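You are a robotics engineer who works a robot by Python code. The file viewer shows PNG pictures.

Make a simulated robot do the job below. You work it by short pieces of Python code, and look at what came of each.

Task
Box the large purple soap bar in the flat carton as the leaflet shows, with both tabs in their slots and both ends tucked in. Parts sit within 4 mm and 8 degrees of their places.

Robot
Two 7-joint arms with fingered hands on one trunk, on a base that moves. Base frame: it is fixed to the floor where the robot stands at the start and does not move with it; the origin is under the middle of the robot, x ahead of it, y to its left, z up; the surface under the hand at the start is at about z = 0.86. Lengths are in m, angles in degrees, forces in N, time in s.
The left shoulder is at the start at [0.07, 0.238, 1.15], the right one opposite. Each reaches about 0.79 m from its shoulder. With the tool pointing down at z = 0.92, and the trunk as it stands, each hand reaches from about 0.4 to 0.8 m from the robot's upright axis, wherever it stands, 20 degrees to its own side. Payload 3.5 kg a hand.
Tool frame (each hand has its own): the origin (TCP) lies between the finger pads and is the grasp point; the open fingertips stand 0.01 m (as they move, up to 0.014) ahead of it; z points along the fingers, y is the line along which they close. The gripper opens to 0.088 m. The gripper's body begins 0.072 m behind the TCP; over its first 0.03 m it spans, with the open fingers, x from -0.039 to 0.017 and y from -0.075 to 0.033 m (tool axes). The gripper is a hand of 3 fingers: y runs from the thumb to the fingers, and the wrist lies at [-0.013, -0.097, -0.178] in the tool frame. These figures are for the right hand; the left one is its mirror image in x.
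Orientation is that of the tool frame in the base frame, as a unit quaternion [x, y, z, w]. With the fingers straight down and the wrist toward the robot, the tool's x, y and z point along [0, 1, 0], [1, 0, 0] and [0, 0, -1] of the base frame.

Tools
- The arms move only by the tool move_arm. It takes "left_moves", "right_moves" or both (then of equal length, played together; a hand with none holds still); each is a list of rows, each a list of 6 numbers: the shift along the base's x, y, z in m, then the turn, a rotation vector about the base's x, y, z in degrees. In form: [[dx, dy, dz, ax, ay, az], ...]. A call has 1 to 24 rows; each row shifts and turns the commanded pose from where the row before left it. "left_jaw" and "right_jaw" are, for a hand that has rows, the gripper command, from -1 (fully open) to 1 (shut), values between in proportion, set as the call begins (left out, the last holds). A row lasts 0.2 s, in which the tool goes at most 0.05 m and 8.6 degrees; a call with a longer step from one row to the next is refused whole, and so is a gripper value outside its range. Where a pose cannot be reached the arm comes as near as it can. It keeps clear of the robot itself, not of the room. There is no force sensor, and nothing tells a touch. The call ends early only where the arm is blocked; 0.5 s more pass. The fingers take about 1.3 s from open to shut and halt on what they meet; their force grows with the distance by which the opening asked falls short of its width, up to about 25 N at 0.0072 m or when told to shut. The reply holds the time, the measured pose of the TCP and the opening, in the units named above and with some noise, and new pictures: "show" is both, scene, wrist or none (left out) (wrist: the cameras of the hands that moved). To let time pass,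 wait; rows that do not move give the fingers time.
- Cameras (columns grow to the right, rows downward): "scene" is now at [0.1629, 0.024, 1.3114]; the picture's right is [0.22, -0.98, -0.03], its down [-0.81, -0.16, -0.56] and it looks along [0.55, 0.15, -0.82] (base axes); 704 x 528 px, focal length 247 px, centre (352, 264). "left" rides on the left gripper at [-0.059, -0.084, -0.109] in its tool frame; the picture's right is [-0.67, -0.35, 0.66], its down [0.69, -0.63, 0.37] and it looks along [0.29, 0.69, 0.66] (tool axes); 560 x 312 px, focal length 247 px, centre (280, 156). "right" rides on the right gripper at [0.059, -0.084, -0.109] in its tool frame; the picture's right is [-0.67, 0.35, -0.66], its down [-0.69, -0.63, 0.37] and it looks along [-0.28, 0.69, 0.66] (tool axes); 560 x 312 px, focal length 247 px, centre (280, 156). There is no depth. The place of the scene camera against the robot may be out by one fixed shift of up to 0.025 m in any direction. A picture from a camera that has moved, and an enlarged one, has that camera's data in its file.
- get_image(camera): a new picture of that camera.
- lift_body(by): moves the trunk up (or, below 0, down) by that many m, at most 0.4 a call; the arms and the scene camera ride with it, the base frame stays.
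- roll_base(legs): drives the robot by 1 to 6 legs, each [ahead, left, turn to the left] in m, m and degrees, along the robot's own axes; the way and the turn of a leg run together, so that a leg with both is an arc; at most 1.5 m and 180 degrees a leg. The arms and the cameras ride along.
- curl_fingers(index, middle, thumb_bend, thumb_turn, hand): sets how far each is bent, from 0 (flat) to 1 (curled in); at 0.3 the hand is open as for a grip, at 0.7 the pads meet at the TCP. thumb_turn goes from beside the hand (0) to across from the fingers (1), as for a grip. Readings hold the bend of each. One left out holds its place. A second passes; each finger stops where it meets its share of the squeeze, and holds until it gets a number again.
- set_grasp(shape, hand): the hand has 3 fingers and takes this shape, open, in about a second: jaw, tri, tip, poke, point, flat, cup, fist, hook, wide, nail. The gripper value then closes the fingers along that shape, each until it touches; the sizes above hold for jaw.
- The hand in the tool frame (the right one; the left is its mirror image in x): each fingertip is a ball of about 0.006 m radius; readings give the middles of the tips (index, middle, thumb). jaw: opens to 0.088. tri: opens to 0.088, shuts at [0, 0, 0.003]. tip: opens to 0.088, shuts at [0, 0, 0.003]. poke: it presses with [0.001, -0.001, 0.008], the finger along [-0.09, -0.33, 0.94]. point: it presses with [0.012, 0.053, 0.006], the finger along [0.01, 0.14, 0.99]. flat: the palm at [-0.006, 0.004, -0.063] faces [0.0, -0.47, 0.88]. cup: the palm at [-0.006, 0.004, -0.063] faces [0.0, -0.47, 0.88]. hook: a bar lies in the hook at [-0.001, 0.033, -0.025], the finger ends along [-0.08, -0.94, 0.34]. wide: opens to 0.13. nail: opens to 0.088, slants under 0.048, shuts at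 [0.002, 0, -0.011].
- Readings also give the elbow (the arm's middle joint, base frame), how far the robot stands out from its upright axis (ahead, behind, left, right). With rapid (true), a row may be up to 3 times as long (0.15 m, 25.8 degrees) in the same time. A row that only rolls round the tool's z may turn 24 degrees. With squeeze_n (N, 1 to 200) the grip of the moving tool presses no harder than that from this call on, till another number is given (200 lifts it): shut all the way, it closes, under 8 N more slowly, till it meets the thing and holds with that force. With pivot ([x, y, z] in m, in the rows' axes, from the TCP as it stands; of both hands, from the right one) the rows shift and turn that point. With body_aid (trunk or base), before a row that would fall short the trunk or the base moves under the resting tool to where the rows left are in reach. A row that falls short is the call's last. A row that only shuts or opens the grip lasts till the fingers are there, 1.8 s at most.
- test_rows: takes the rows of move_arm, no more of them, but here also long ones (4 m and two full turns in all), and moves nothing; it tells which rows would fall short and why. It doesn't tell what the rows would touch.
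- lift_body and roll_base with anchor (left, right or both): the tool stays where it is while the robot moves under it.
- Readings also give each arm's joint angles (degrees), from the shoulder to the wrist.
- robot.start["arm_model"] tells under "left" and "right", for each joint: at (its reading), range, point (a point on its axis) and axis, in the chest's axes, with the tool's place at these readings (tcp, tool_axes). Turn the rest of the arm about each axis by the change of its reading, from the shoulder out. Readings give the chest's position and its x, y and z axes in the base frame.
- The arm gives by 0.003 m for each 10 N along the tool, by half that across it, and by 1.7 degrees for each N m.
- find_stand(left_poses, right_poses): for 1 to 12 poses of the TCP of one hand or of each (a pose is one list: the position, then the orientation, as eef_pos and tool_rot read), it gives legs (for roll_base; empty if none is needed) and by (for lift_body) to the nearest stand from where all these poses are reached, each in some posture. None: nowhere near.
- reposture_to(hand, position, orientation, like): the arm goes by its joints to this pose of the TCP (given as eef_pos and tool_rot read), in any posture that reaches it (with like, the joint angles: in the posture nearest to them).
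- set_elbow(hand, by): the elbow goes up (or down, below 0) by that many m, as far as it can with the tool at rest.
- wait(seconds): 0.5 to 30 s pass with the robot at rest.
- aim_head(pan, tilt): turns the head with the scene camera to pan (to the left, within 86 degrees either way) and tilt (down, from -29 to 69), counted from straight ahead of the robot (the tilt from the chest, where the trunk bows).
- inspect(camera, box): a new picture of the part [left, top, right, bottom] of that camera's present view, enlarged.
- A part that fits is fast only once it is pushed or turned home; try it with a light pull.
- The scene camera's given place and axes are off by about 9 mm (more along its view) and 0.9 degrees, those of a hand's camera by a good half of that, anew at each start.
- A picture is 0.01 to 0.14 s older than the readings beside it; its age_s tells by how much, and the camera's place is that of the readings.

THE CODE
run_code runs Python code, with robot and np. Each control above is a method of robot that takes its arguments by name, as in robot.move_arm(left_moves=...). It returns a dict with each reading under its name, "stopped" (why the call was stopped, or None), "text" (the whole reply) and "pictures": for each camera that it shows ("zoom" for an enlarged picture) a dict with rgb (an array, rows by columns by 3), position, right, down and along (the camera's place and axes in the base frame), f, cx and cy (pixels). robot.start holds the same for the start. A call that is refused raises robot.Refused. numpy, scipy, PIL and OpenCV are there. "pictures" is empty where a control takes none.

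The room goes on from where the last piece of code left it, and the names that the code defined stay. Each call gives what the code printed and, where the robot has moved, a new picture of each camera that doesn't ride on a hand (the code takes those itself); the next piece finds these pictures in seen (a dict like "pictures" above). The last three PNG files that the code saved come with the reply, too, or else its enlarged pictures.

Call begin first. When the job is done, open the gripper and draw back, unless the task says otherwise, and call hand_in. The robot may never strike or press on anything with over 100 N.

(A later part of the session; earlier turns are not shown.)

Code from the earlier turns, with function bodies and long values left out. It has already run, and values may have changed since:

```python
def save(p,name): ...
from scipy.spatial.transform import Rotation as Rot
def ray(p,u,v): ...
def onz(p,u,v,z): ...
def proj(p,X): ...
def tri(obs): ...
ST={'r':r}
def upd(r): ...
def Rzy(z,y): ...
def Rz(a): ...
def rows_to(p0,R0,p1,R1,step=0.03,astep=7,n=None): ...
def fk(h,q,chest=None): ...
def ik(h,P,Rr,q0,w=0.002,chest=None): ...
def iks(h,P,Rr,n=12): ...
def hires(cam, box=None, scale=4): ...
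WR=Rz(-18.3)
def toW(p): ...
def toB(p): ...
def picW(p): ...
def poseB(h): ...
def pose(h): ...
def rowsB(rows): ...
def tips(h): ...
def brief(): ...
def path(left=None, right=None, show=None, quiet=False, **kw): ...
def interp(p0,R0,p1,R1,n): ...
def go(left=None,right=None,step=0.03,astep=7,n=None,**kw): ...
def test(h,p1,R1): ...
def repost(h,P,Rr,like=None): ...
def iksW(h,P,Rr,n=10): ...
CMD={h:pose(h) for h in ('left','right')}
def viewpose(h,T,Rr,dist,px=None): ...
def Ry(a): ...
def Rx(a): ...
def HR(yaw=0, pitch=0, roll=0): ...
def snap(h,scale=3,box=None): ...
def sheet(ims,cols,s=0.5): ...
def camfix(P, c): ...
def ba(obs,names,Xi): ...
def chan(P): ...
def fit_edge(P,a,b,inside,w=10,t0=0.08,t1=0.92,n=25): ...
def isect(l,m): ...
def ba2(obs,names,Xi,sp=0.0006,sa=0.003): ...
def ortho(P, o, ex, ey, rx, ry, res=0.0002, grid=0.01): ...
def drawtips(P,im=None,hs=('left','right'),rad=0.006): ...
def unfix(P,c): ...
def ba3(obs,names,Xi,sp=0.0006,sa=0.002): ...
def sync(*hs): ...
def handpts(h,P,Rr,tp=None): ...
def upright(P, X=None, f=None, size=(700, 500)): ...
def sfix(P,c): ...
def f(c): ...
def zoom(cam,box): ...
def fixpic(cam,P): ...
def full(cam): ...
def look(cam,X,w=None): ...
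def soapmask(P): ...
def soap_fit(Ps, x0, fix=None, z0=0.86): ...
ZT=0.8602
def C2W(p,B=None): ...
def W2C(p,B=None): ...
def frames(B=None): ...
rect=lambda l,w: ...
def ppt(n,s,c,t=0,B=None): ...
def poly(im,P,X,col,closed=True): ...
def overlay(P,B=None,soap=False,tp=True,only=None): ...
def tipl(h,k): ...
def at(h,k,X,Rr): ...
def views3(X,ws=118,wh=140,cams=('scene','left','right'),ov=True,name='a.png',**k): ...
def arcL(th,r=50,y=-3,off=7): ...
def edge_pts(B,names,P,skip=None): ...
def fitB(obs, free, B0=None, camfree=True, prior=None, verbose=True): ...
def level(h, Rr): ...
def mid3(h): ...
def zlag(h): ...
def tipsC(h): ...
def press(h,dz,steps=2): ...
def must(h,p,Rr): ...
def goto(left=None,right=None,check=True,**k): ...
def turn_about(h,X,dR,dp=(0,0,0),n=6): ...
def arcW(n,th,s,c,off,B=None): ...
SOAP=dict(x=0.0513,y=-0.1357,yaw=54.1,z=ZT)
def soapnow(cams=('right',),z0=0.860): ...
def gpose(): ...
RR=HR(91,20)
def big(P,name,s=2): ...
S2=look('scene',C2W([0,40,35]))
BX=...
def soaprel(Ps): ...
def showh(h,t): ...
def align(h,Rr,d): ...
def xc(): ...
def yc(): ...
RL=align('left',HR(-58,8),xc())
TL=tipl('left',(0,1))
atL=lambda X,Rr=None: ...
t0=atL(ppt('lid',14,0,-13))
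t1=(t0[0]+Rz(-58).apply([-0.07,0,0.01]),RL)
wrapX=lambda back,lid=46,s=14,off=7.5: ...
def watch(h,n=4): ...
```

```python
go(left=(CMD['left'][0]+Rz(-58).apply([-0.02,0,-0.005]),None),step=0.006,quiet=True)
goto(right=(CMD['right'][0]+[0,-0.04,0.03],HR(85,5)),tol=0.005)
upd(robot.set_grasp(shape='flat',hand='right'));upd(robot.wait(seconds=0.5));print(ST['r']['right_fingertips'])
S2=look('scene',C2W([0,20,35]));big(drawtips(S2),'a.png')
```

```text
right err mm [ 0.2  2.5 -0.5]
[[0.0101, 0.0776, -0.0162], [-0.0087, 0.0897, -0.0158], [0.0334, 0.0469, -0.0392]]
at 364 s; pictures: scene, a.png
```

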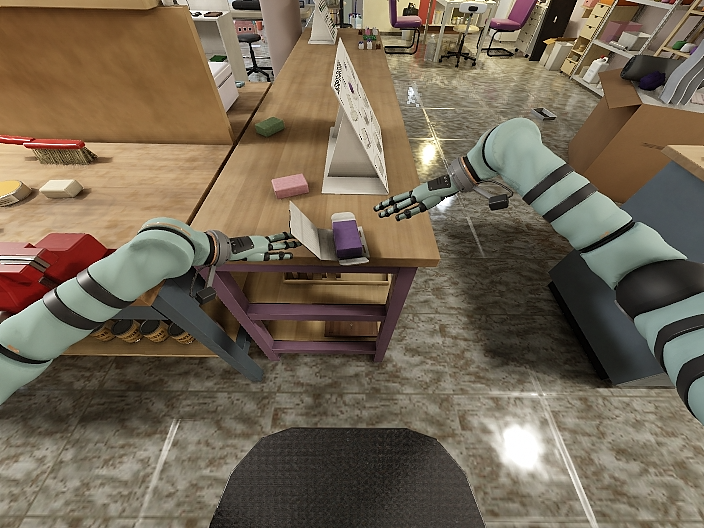

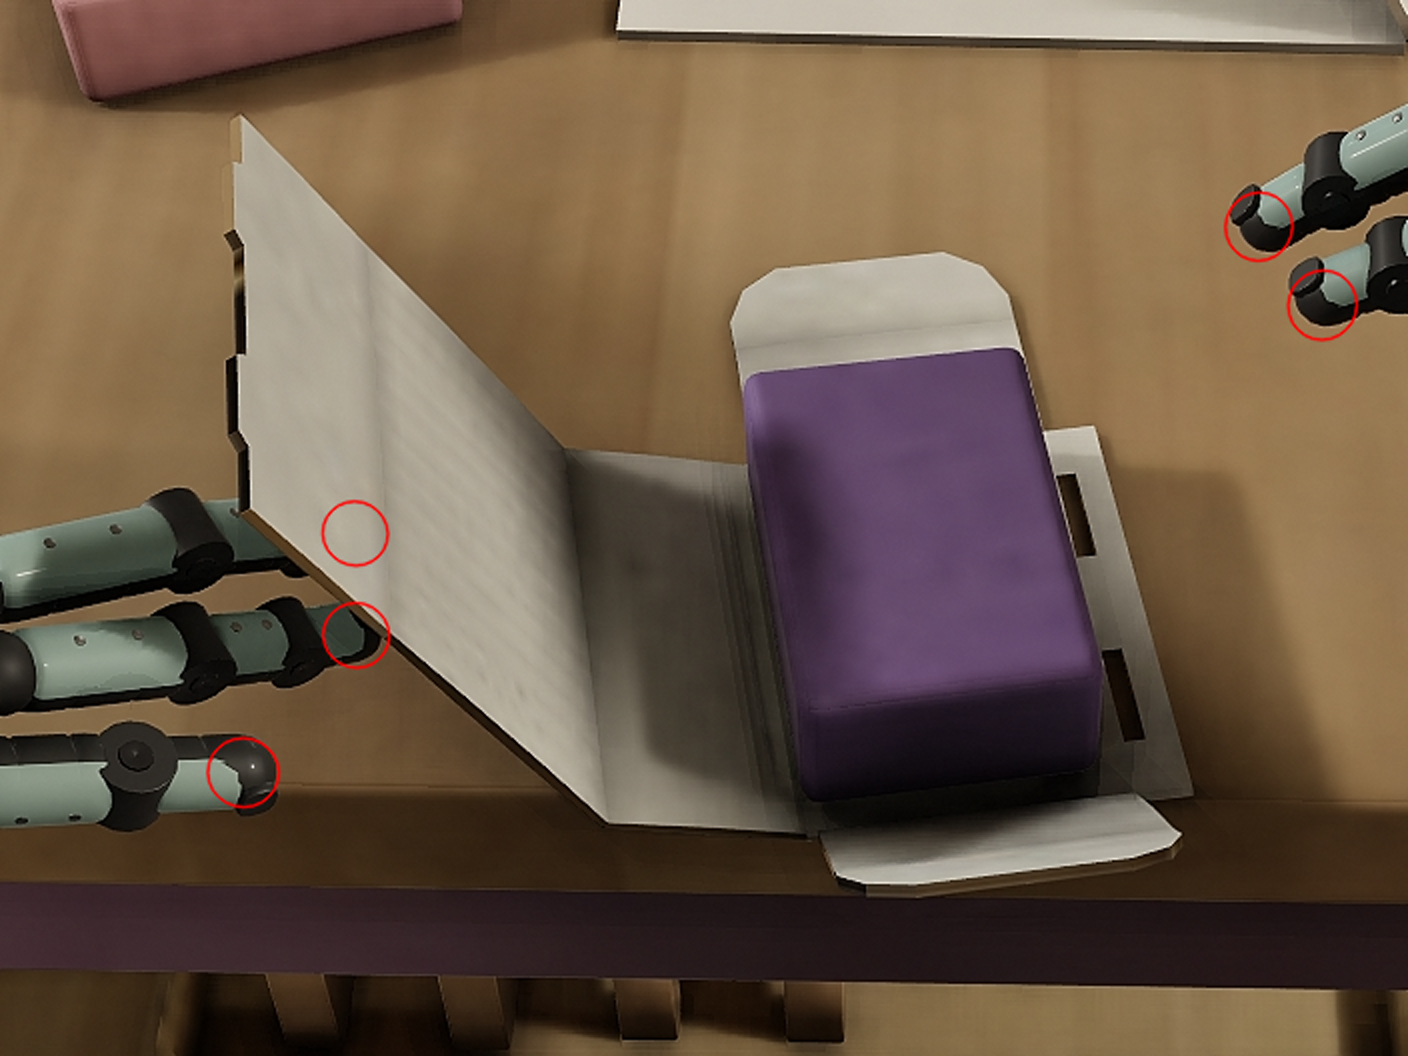

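```python
BX=fitB([(S2,2,[('base',-42,-50.7,1,1193,795),('base',-42,50.7,1,1094,426),('base',-35.2,-37,1,1145,739),('base',-35.2,37,1,1075,473),('tR',24,19,1,777,269),('tR',24,-19,1,943,252),('lid',0,50,1,566,447),('lid',0,-50,1,609,822),('front',38,-50,1,250,508),('front',38,50,1,242,114),('tL',24,19,1,916,884),('tL',24,-19,1,1148,854)])],['x','y','yaw','back','lid','wL'],dict(BX,y=-0.015,yaw=10))
SOAP.update(x=BX['x'],y=BX['y']+0.004,yaw=BX['yaw']);soaprel([S2])
RR=align('right',HR(80,0),xc());TR=tipl('right',(0,1))
atR=lambda X,Rr=None:(np.array(X)-(Rr or RR).apply(TR),Rr or RR)
tr=atR(C2W([0,-6,34.3+6+5]));showh('right',tr);print(RR.as_matrix().round(2));print(test('right',*tr))
print(ik('right',toB(tr[0]),WR*RR,ST['r']['right_joint angles'])[:2])
goto(right=(tr[0]+[0,-0.01,0.015],RR),tol=0.003);goto(right=tr,step=0.008)
press('right',0.009,3);watch('right',3)
```

```text
{'x': -0.0121, 'y': -0.015, 'yaw': 10.3, 'back': 17.4, 'lid': 43.8, 'front': 0.0, 'wR': 0.0, 'tR': 0.0, 'wL': 42.5, 'tL': -0.7} cam [-0.  -0.  -0.1] rms 1.55 max 8.0
soap in carton [0.8 4.3] 0.1 0.2
{'idx': [-11.0, -6.0, 46.0], 'mid': [11.0, -6.0, 46.0], 'thb': [-48.0, -19.0, 68.0], 'cam': [-142.0, -116.0, 136.0], 'wrist': [-89.0, -165.0, 206.0], 'b1': [-53.0, -161.0, 119.0], 'b2': [-101.0, -130.0, 118.0]}
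[[-0.92  0.38  0.02]
 [ 0.38  0.92  0.  ]
 [-0.02  0.01 -1.  ]]
every row is in reach
right fingertips at the last pose, as now bent (base frame): [[0.434, 0.146, 0.908], [0.455, 0.142, 0.907], [0.396, 0.138, 0.929]]
(array([ 55.6985,  39.0509, -39.7876,  93.2915,  93.5737, -80.3031,   4.8888]), np.float64(4.71111790160565e-06))
right err mm [ 1.3 -1.2 -1. ]
right lag [ 1.1 -1.5  0.4] [[-9.4, -6.6, 44.5], [12.0, -7.6, 42.3], [-47.0, -20.6, 64.7]]
right lag [ 1.7 -1.4 -0.3] [[-8.8, -6.6, 40.8], [12.6, -7.6, 38.6], [-46.4, -20.6, 61.0]]
right lag [ 0.4 -2.3  0.9] [[-9.0, -5.7, 40.7], [12.0, -7.1, 37.8], [-47.9, -21.3, 59.3]]
370.2 [[0.0107, 0.0817, -0.0213], [-0.0088, 0.0911, -0.0167], [0.0334, 0.0469, -0.0392]] [ 0.4 -2.3  0.8]
370.7 [[0.0107, 0.0817, -0.0213], [-0.009, 0.0889, -0.0173], [0.0334, 0.0469, -0.0392]] [ 0.4 -2.3  0.8]
371.2 [[0.0107, 0.0817, -0.0213], [-0.009, 0.0889, -0.0173], [0.0334, 0.0469, -0.0392]] [ 0.5 -2.1  0.9]
at 371 s; pictures: scene
```

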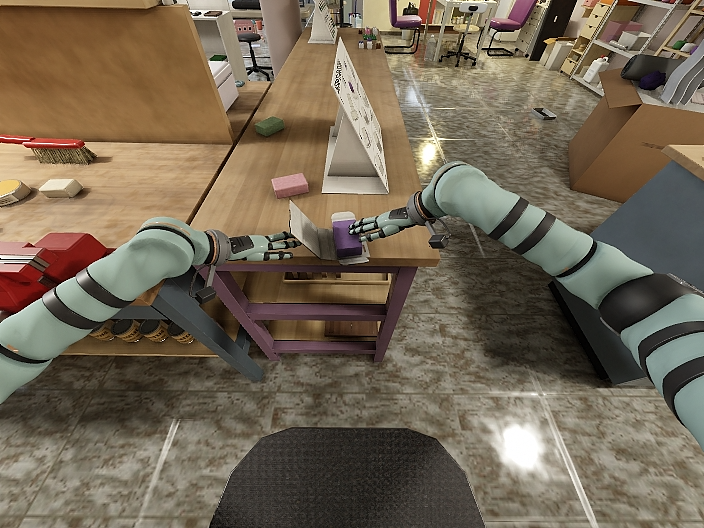

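```python
press('right',0.002,1)
RL=align('left',HR(-57,8),xc());TL=tipl('left',(0,1))
goto(left=atL(wrapX(12,off=11)),step=0.01,tol=0.0015);print(tipsC('left'))
path(left=[atL(wrapX(t)) for t in np.arange(14,57,3.5)])
watch('left',2);print(ST['r']['right_fingertips'],zlag('right'))
Ps=views3(C2W([0,40,35]),ws=118,wh=260,cams=('scene','left','right'),soap=True,B=dict(BX,back=55,lid=48))
```

```text
right lag [ 2.9 -1.9  1.7] [[-7.1, -4.5, 41.0], [14.1, -7.7, 37.6], [-45.4, -21.4, 58.2]]
[[-9.5, 87.6, 15.4], [11.7, 87.6, 15.4], [-45.4, 104.2, 37.0]]
376.5 [[-0.0101, 0.0813, -0.021], [0.0089, 0.0855, -0.0113], [-0.0339, 0.0482, -0.04]] [-0.5  1.2 -0.6]
377.0 [[-0.009, 0.0807, -0.0199], [0.0091, 0.0878, -0.0132], [-0.0339, 0.0482, -0.04]] [-0.5  1.3 -0.7]
[[0.0107, 0.0817, -0.0213], [-0.0093, 0.0894, -0.0171], [0.0334, 0.0469, -0.0392]] [ 1.1 -2.3  1.6]
at 377 s; pictures: scene, a.png
```

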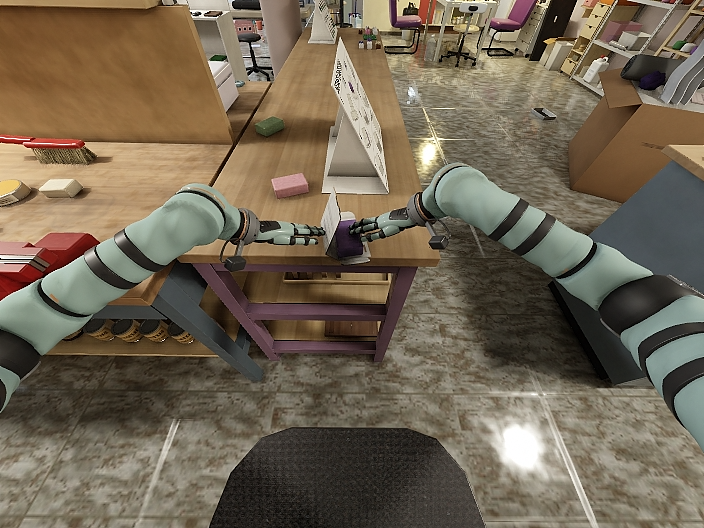

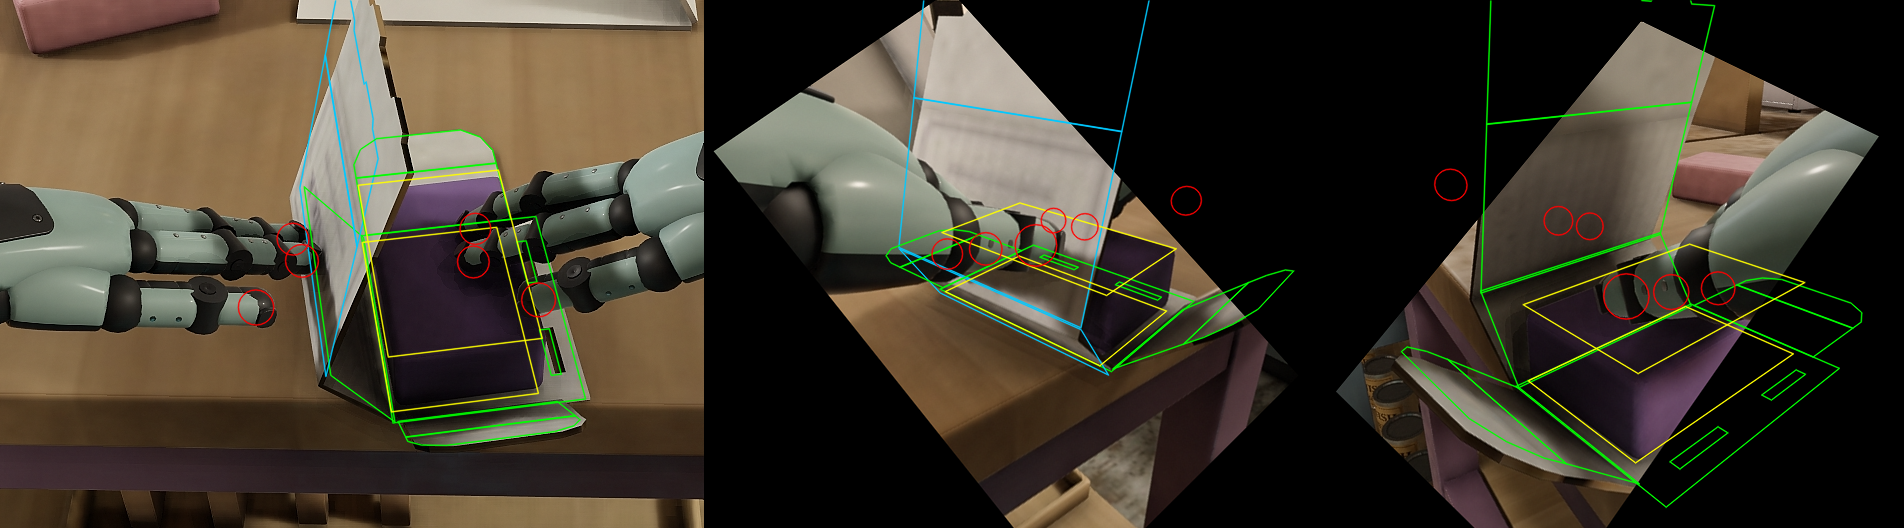

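```python
BX=fitB([(Ps['scene'],1,[('base',-42,-50.7,1,590,399),('front',38,-50,1,411,171),('lid',0,-50,-1,319,386),('lid',0,50,-1,291,197),('tL',24,-19,1,571,424)]),
(Ps['left'],1,[('lid',0,-50,-1,1086-704,340),('lid',0,50,-1,893-704,257)])],['x','y','yaw','back','lid'],dict(BX,back=48,lid=62))
def onpanel(n,X,B=None):
    o_,u,cc,nn=frames(B)[n];d=W2C(X,B)-o_;return np.array([d@u,d@cc,d@nn]).round(1)
print([onpanel('lid',t) for t in tips('left')],tipsC('left'))
save(np.hstack([overlay(Ps[c]) for c in Ps]),'a.png')
```

```text
{'x': -0.0121, 'y': -0.016, 'yaw': 12.4, 'back': 47.8, 'lid': 60.4, 'front': 0.0, 'wR': 0.0, 'tR': 0.0, 'wL': 42.5, 'tL': -0.7} cam [-0.1  0.  -0.2  0.1 -0.   0. ] rms 1.95 max 5.2
[array([19.7, -6. , -8.2]), array([12.3, 13.1, -7.4]), array([ 31.2, -43.1, -32.2])] [[-6.0, 60.9, 51.2], [13.1, 62.3, 43.9], [-43.1, 80.0, 69.6]]
at 377 s; pictures: a.png
```

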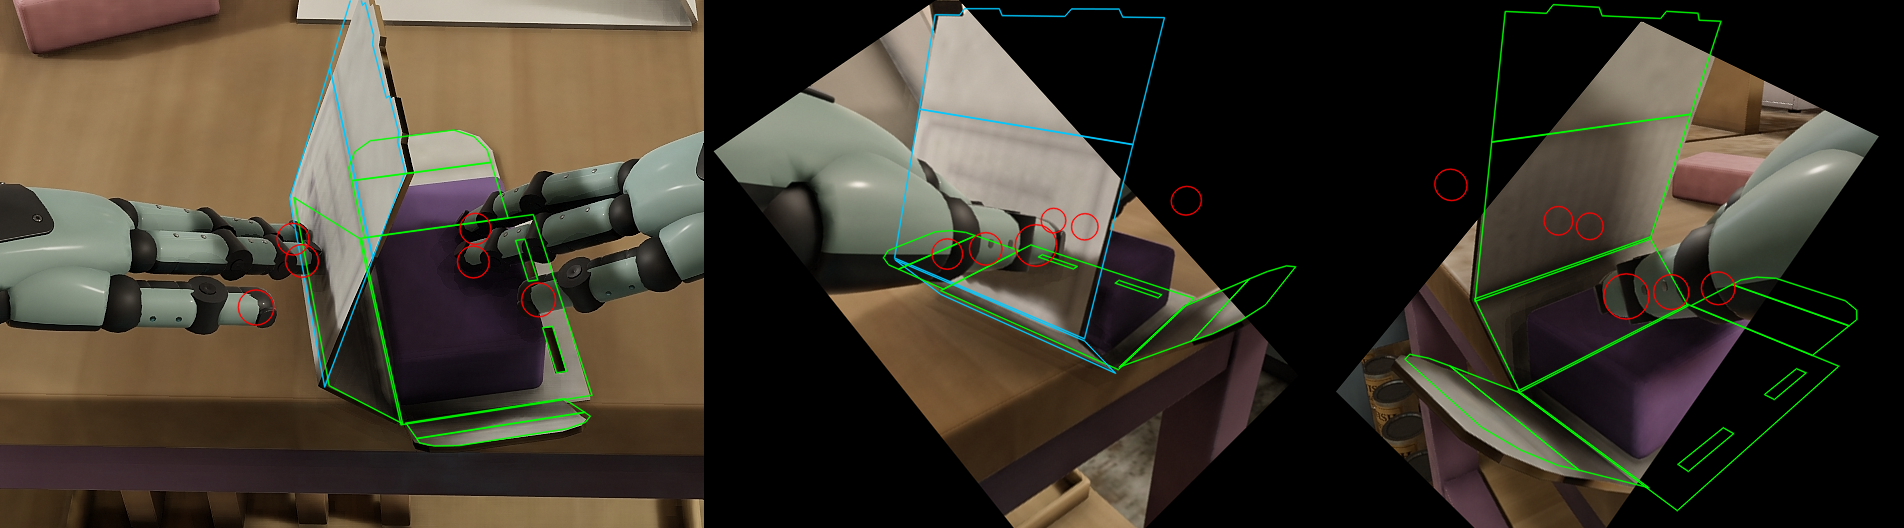

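```python
X0_=CMD['left'][0]+RL.apply(TL);s0=onpanel('lid',X0_);print(s0)
path(left=[atL(ppt('lid',s0[0],s0[1],s0[2],dict(BX,back=t,lid=60.4+(t-47.8)*0.15))) for t in np.arange(51,70,3)])
Pa=look('scene',C2W([0,20,35]));print(tipsC('left'))
go(left=(CMD['left'][0]+0.05*yc()+[0,0,-0.012],None),step=0.006,quiet=True)
Pb=look('scene',C2W([0,20,35]));save(np.hstack([overlay(Pa,dict(BX,back=66,lid=66)),overlay(Pb,dict(BX,back=42,lid=46))]),'a.png')
```

```text
[17.4  2.4 -6.8]
[[-7.1, 39.6, 57.5], [14.6, 39.0, 58.5], [-42.5, 59.2, 76.4]]
at 381 s; pictures: scene, a.png
```

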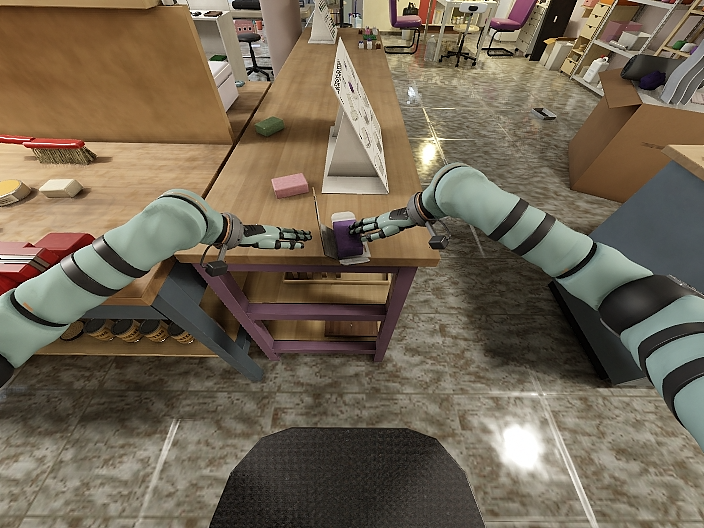

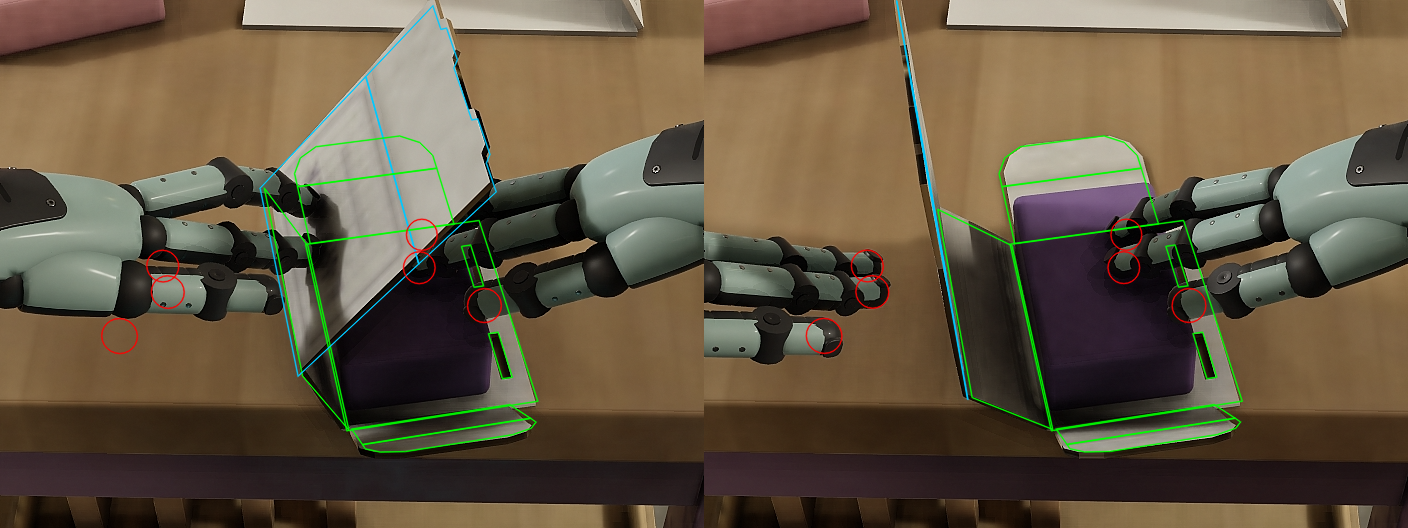

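```python
BX.update(back=42,lid=46)
upd(robot.set_grasp(shape='flat',hand='left'));upd(robot.wait(seconds=0.5));print(ST['r']['left_fingertips'])
TL=np.array([-0.0004,0.0850,-0.0180])
def alignv(v,Rr,d):
    v=Rr.apply(v);v/=np.linalg.norm(v);d=np.array(d,float)/np.linalg.norm(d)
    if v@d<0:d=-d
    ax=np.cross(v,d);n=np.linalg.norm(ax);return Rot.from_rotvec(ax/n*np.arcsin(n))*Rr
VFL=np.array([0.0186,0.0085,0.0050]);VFR=VFL*[-1,1,1]
RL=alignv(VFL,HR(-55,14),xc())
backX=lambda b,s=31,off=7.2: ppt('back',s,0,-off,dict(BX,back=b))
t0=atL(backX(38,off=10));showh('left',t0)
goto(left=(t0[0]+0.025*yc()+[0,0,0.002],RL),tol=0.002,step=0.01);goto(left=t0,step=0.008);print(tipsC('left'))
path(left=[atL(backX(b)) for b in np.arange(42,89,4)]);print(tipsC('left'),tipsC('right'))
Ps=views3(C2W([0,20,35]),ws=118,wh=260,cams=('scene','left','right'),soap=True,B=dict(BX,back=86,lid=46))
```

```text
[[-0.0092, 0.0789, -0.0184], [0.0089, 0.087, -0.0129], [-0.0343, 0.0482, -0.0393]]
{'idx': [-10.0, 65.0, 10.0], 'mid': [10.0, 65.0, 9.0], 'thb': [-50.0, 85.0, 18.0], 'cam': [-142.0, 203.0, 42.0], 'wrist': [-99.0, 261.0, 112.0], 'b1': [-47.0, 235.0, 38.0], 'b2': [-96.0, 209.0, 32.0]}
left err mm [ 0.8  0.8 -0.6]
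[[-10.6, 65.4, 9.3], [10.0, 65.3, 8.6], [-50.0, 85.2, 17.0]]
left err mm [ 2.4  0.4 -1.9] deg 0.6
[[-9.4, 41.6, 33.2], [12.3, 45.3, 24.2], [-47.3, 63.6, 35.5]] [[-8.6, -3.8, 41.8], [11.7, -8.7, 37.2], [-47.5, -19.4, 58.8]]
at 391 s; pictures: scene, a.png
```

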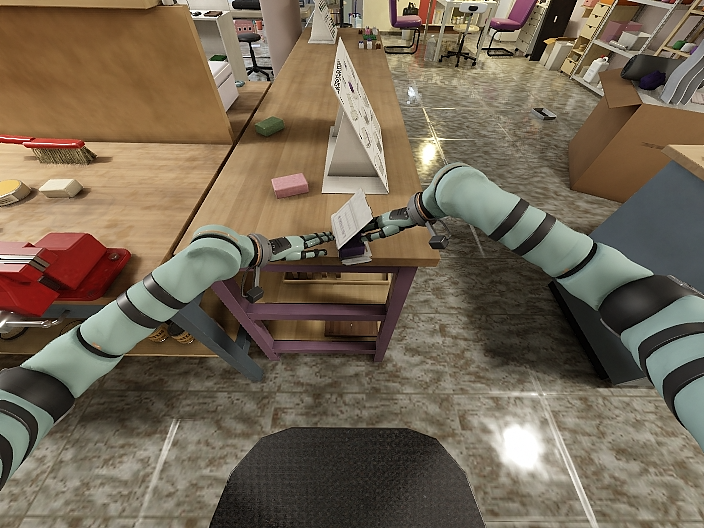

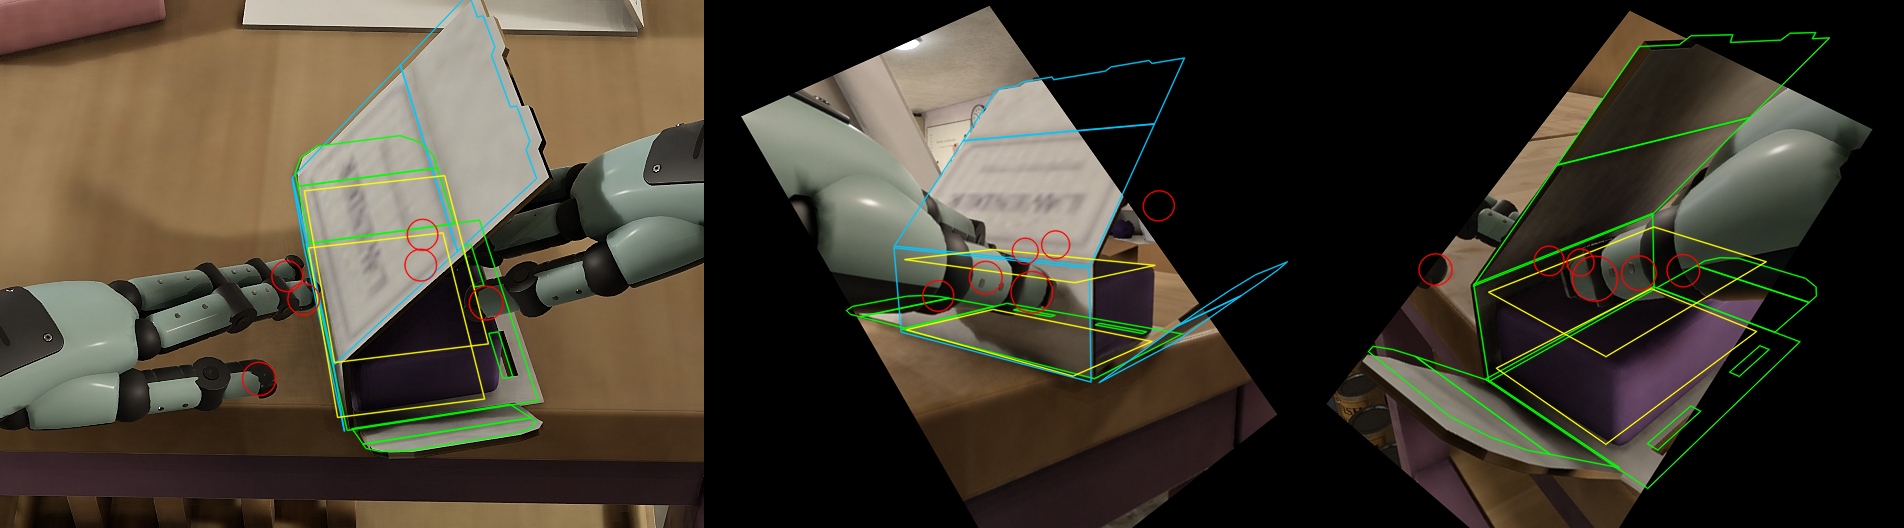

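```python
path(left=[atL(backX(b)) for b in np.arange(80,50,-6)],quiet=True)
go(right=(CMD['right'][0]+[0,0,0.01],None),step=0.004,quiet=True)
go(right=(CMD['right'][0]-0.05*yc(),None),step=0.012,quiet=True)
upd(robot.set_grasp(shape='flat',hand='right'));upd(robot.wait(seconds=0.5));print(ST['r']['right_fingertips'])
S2=look('scene',C2W([0,0,35]));big(drawtips(S2),'a.png')
R2=upright(look('right',C2W([-10,0,20]),280),C2W([-10,0,20]),size=(640,560));big(R2,'b.png')
```

```text
[[0.0107, 0.0817, -0.0213], [-0.0088, 0.0885, -0.0157], [0.0334, 0.0469, -0.0392]]
at 397 s; pictures: scene, a.png, b.png
```

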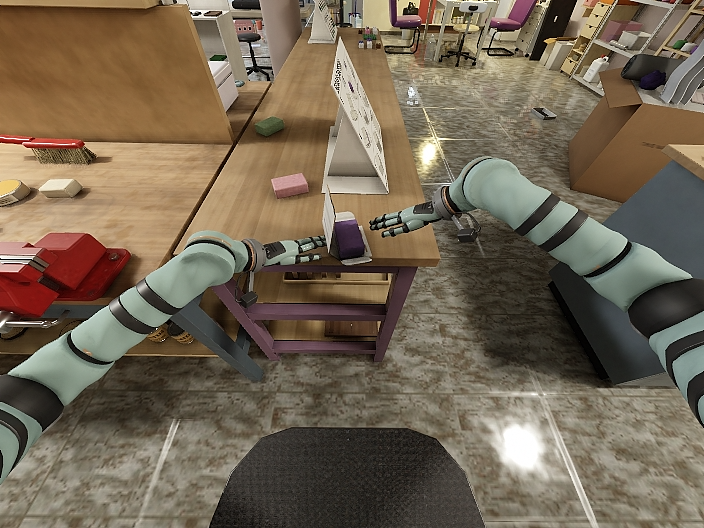

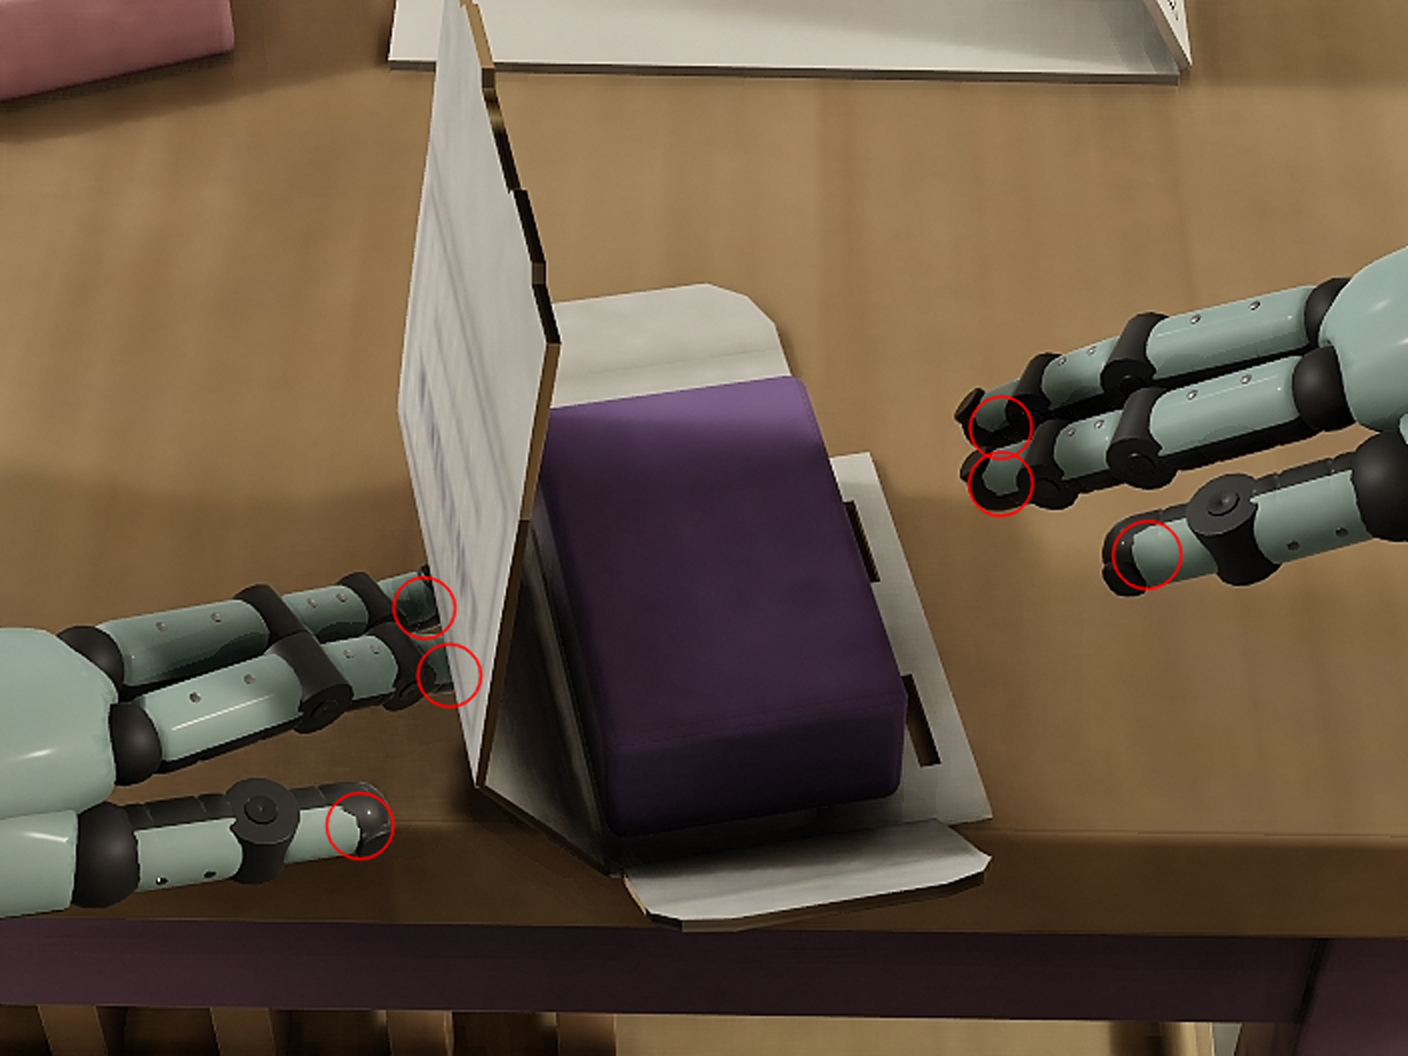

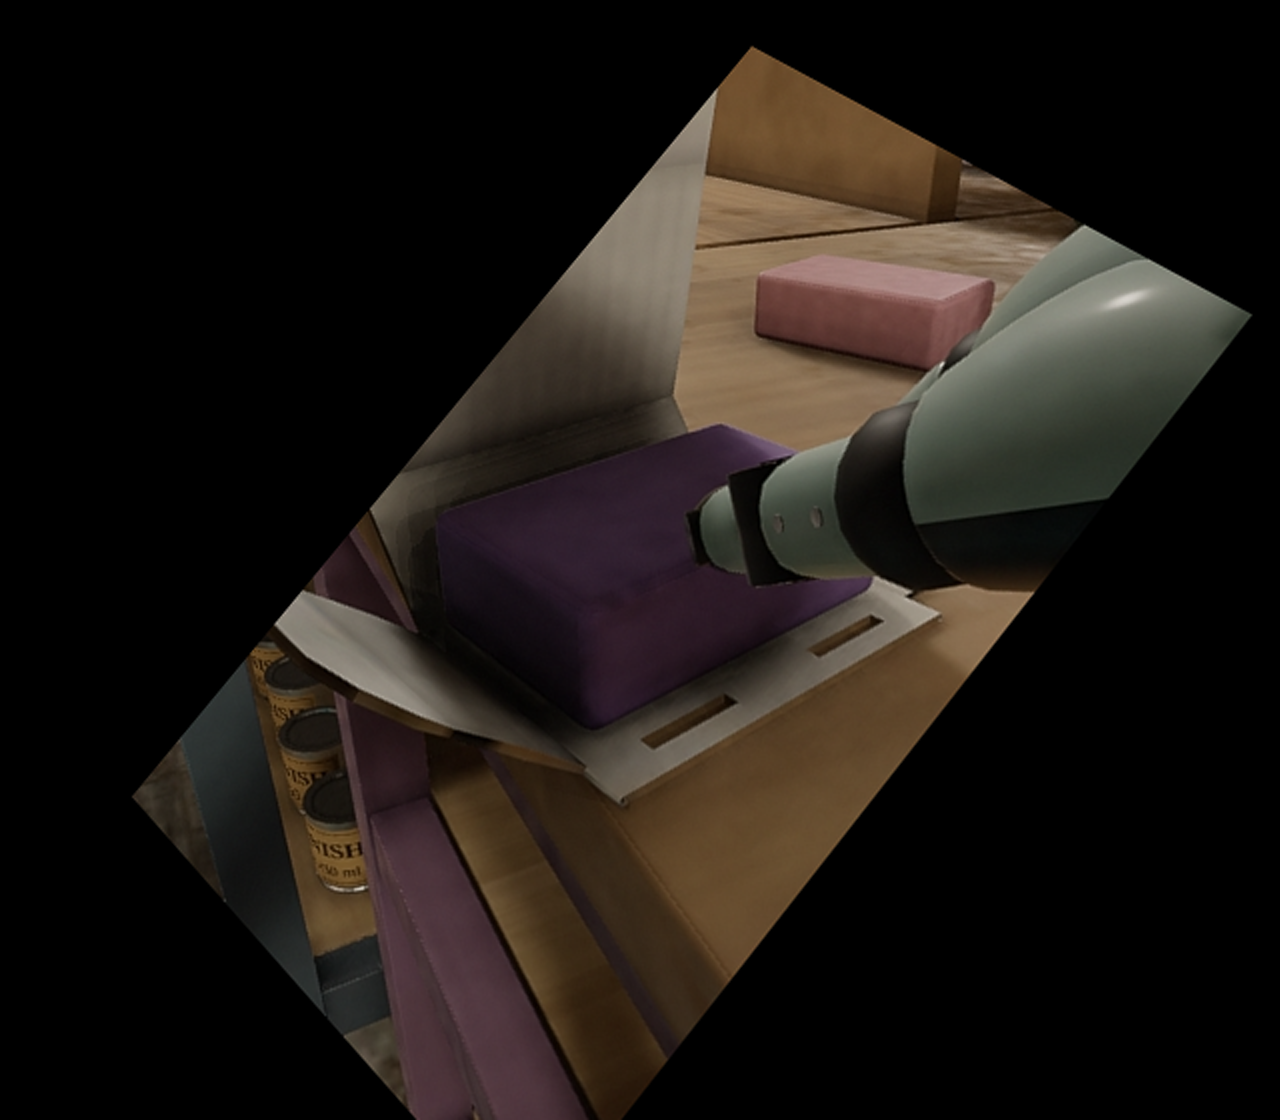

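```python
BX=fitB([(S2,2,[('base',-42,-50.7,1,992,817),('base',-42,50.7,1,869,452),('base',-35.2,-37,1,941,764),('base',-35.2,37,1,853,501),('tR',24,-19,1,708,284),('lid',0,50,-1,398,411),('lid',0,-50,-1,477,785),('front',38,-50,1,560,342),('tL',24,19,1,683,919),('tL',24,-19,1,951,886)]),
(R2,2,[('base',-42,-50.7,1,621,797),('base',-42,50.7,1,941,613),('base',-35.2,-37,1,652,750),('base',-35.2,37,1,884,621),('lid',0,50,1,673,394)])],['x','y','yaw','back','lid','wL'],dict(BX,back=60,lid=46))
def soapfit_pts(obs,L=0.092):
    pass
SOAP.update(x=C2W([0,2,0])[0],y=C2W([0,2,0])[1],yaw=BX['yaw'])
save(np.hstack([overlay(S2,soap=True),overlay(R2,soap=True)[:528]]),'a.png')
```

```text
{'x': -0.0128, 'y': -0.0178, 'yaw': 12.8, 'back': 55.2, 'lid': 44.4, 'front': 0.0, 'wR': 0.0, 'tR': 0.0, 'wL': 41.9, 'tL': -0.7} cam [-0.1  0.1 -0.2  0.1 -0.1 -0.1] rms 3.68 max 23.2
at 397 s; pictures: a.png
```

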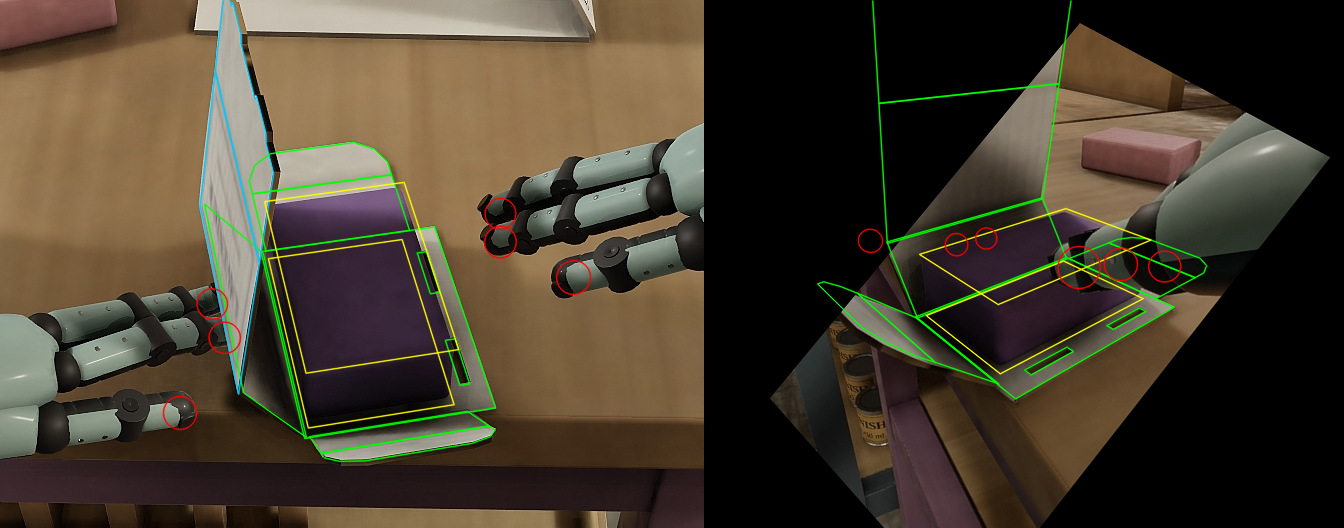

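```python
go(left=(CMD['left'][0]+0.07*yc()+[0,0,0.05],None),step=0.015,quiet=True)
upd(robot.set_grasp(shape='jaw',hand='left'));go(left=(None,None),n=1,left_jaw=0.0,quiet=True);upd(robot.wait(seconds=1));print(ST['r']['left_fingertips'])
TR=tipl('right',(0,1));RR=alignv(VFR,HR(80,0),xc())
tr=atR(C2W([0,-39.5,7.7+4]));showh('right',tr)
goto(right=(tr[0]-0.015*yc()+[0,0,0.01],RR),tol=0.003,step=0.012);goto(right=tr,step=0.006)
press('right',0.0075,2)
tL=np.array(ST['r']['left_fingertips']);TL=tL[:2].mean(0)
RL=HR(BX['yaw']-90,29)
tf=atL(C2W([0,-7,41+5.8+2]));showh('left',tf);print(ik('left',toB(tf[0]),WR*RL,ST['r']['left_joint angles'])[:2])
t0=atL(ppt('lid',40,0,-12));showh('left',t0);print(test('left',*t0))
```

```text
[[-0.0053, 0.0262, 0.0033], [0.009, 0.0275, 0.0029], [0.0005, -0.029, 0.0017]]
{'idx': [-11.0, -39.0, 12.0], 'mid': [11.0, -41.0, 12.0], 'thb': [-49.0, -61.0, 21.0], 'cam': [-141.0, -169.0, 71.0], 'wrist': [-99.0, -210.0, 153.0], 'b1': [-46.0, -202.0, 75.0], 'b2': [-96.0, -178.0, 63.0]}
right err mm [ 1.   2.3 -0.4]
right lag [ 0.1 -0.1  0.1] [[-10.7, -38.7, 8.5], [10.6, -40.6, 7.9], [-49.0, -61.0, 17.6]]
right lag [-1.1 -0.9  0.7] [[-11.1, -39.8, 7.7], [10.5, -40.1, 7.2], [-50.3, -61.6, 14.7]]
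{'idx': [-7.0, -7.0, 49.0], 'mid': [7.0, -8.0, 49.0], 'thb': [-1.0, 42.0, 23.0], 'cam': [-61.0, 144.0, 93.0], 'wrist': [11.0, 189.0, 147.0], 'b1': [37.0, 127.0, 81.0], 'b2': [-19.0, 127.0, 81.0]}
(array([ 47.9643,  26.3023, -25.261 ,  79.977 , 108.9705, -69.2047, -34.5093]), np.float64(1.1303154308912567e-05))
{'idx': [-7.0, 61.0, 74.0], 'mid': [7.0, 60.0, 75.0], 'thb': [-1.0, 110.0, 49.0], 'cam': [-61.0, 212.0, 119.0], 'wrist': [11.0, 257.0, 173.0], 'b1': [37.0, 195.0, 107.0], 'b2': [-19.0, 195.0, 107.0]}
every row is in reach
left fingertips at the last pose, as now bent (base frame): [[0.443, 0.206, 0.933], [0.456, 0.204, 0.934], [0.453, 0.255, 0.907]]
at 406 s; pictures: scene
```

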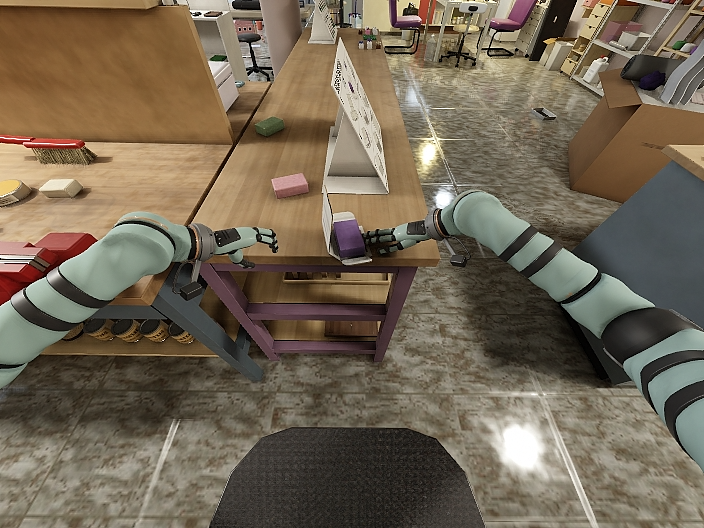

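```python
press('right',0.0015,1)
lidX=lambda b,l,s=42,off=7.5: ppt('lid',s,0,-off,dict(BX,back=b,lid=l))
t0=atL(lidX(55,44.4,off=12))
goto(left=(t0[0]+0.02*yc(),RL),tol=0.003,step=0.015);goto(left=t0,step=0.008)
path(left=[atL(lidX(55+u*30,44.4+u*35)) for u in np.linspace(0,1,18)]);print(tipsC('left'),tipsC('right'),ST['r']['left_fingertips'])
Ps=views3(C2W([0,0,35]),ws=118,wh=260,cams=('scene','left','right'),B=dict(BX,back=85,lid=79.4))
```

```text
right lag [-1.5  1.2  1.1] [[-11.2, -38.0, 5.6], [10.1, -37.6, 6.7], [-50.3, -59.6, 13.8]]
left err mm [ 2.3 -0.3  0.6]
left err mm [-2.8  1.1 -1.1] deg 0.5
[[-9.6, -1.2, 58.4], [4.5, -0.7, 58.0], [-3.8, 49.1, 31.3]] [[-9.1, -41.0, 5.8], [11.6, -41.1, 7.7], [-47.8, -61.6, 15.1]] [[-0.0051, 0.0282, 0.0028], [0.009, 0.0275, 0.0029], [0.0005, -0.029, 0.0017]]
at 414 s; pictures: scene, a.png
```

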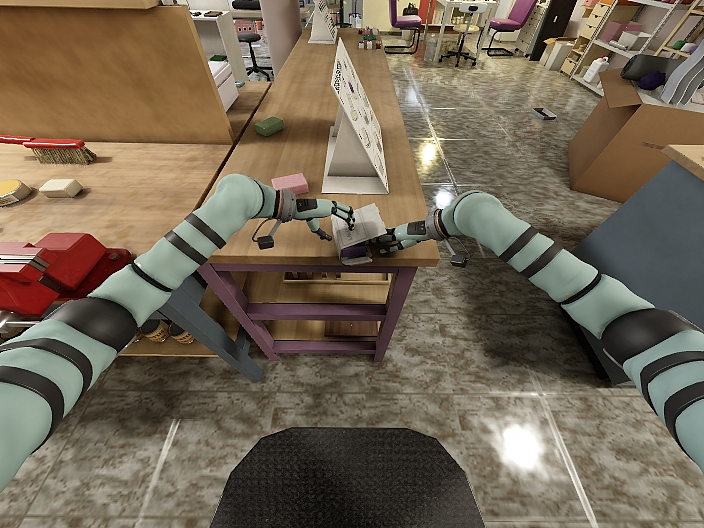

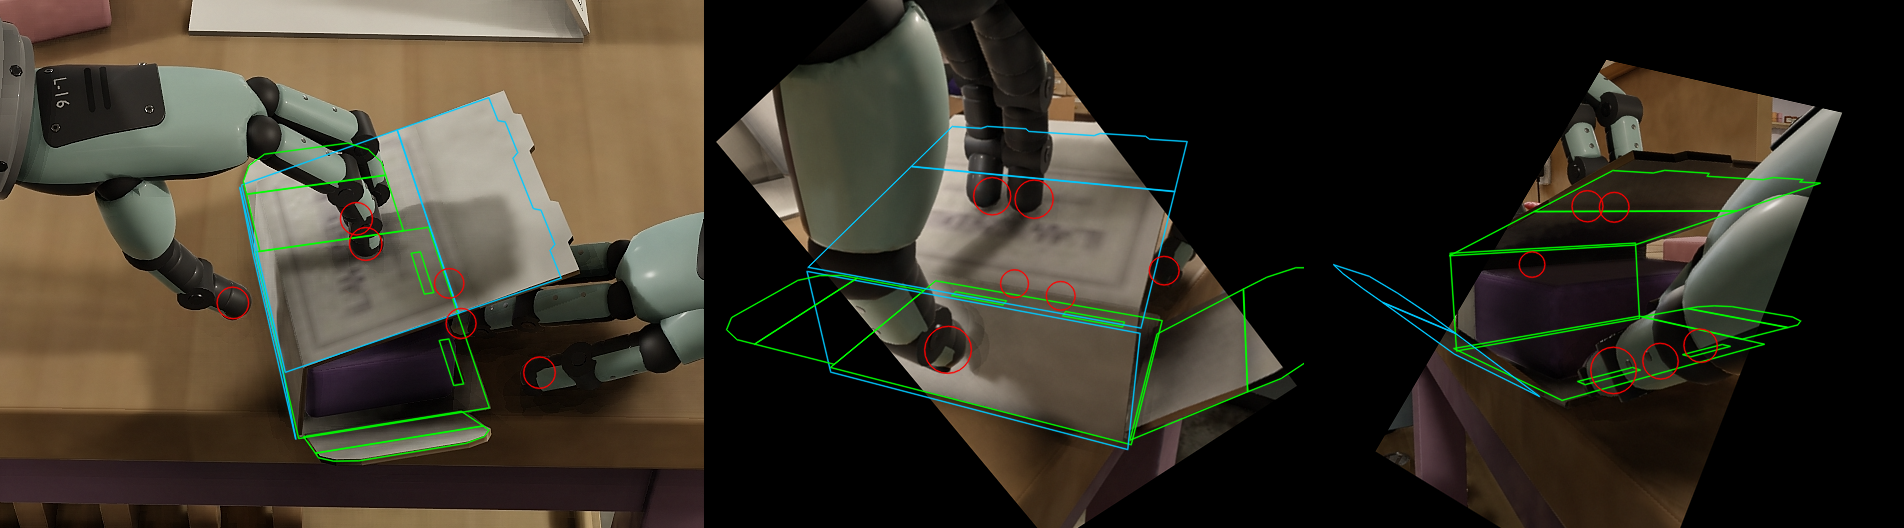

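```python
go(right=(CMD['right'][0]+[0,0,0.008],None),step=0.004,quiet=True)
go(right=(CMD['right'][0]-0.075*yc()+[0,0,0.003],None),step=0.012,quiet=True)
S2=look('scene',C2W([0,-10,30]));big(drawtips(S2),'a.png')
R2=upright(look('right',C2W([-10,-10,25]),240),C2W([-10,-10,25]),size=(640,560));big(R2,'b.png')
```

```text
at 417 s; pictures: scene, a.png, b.png
```

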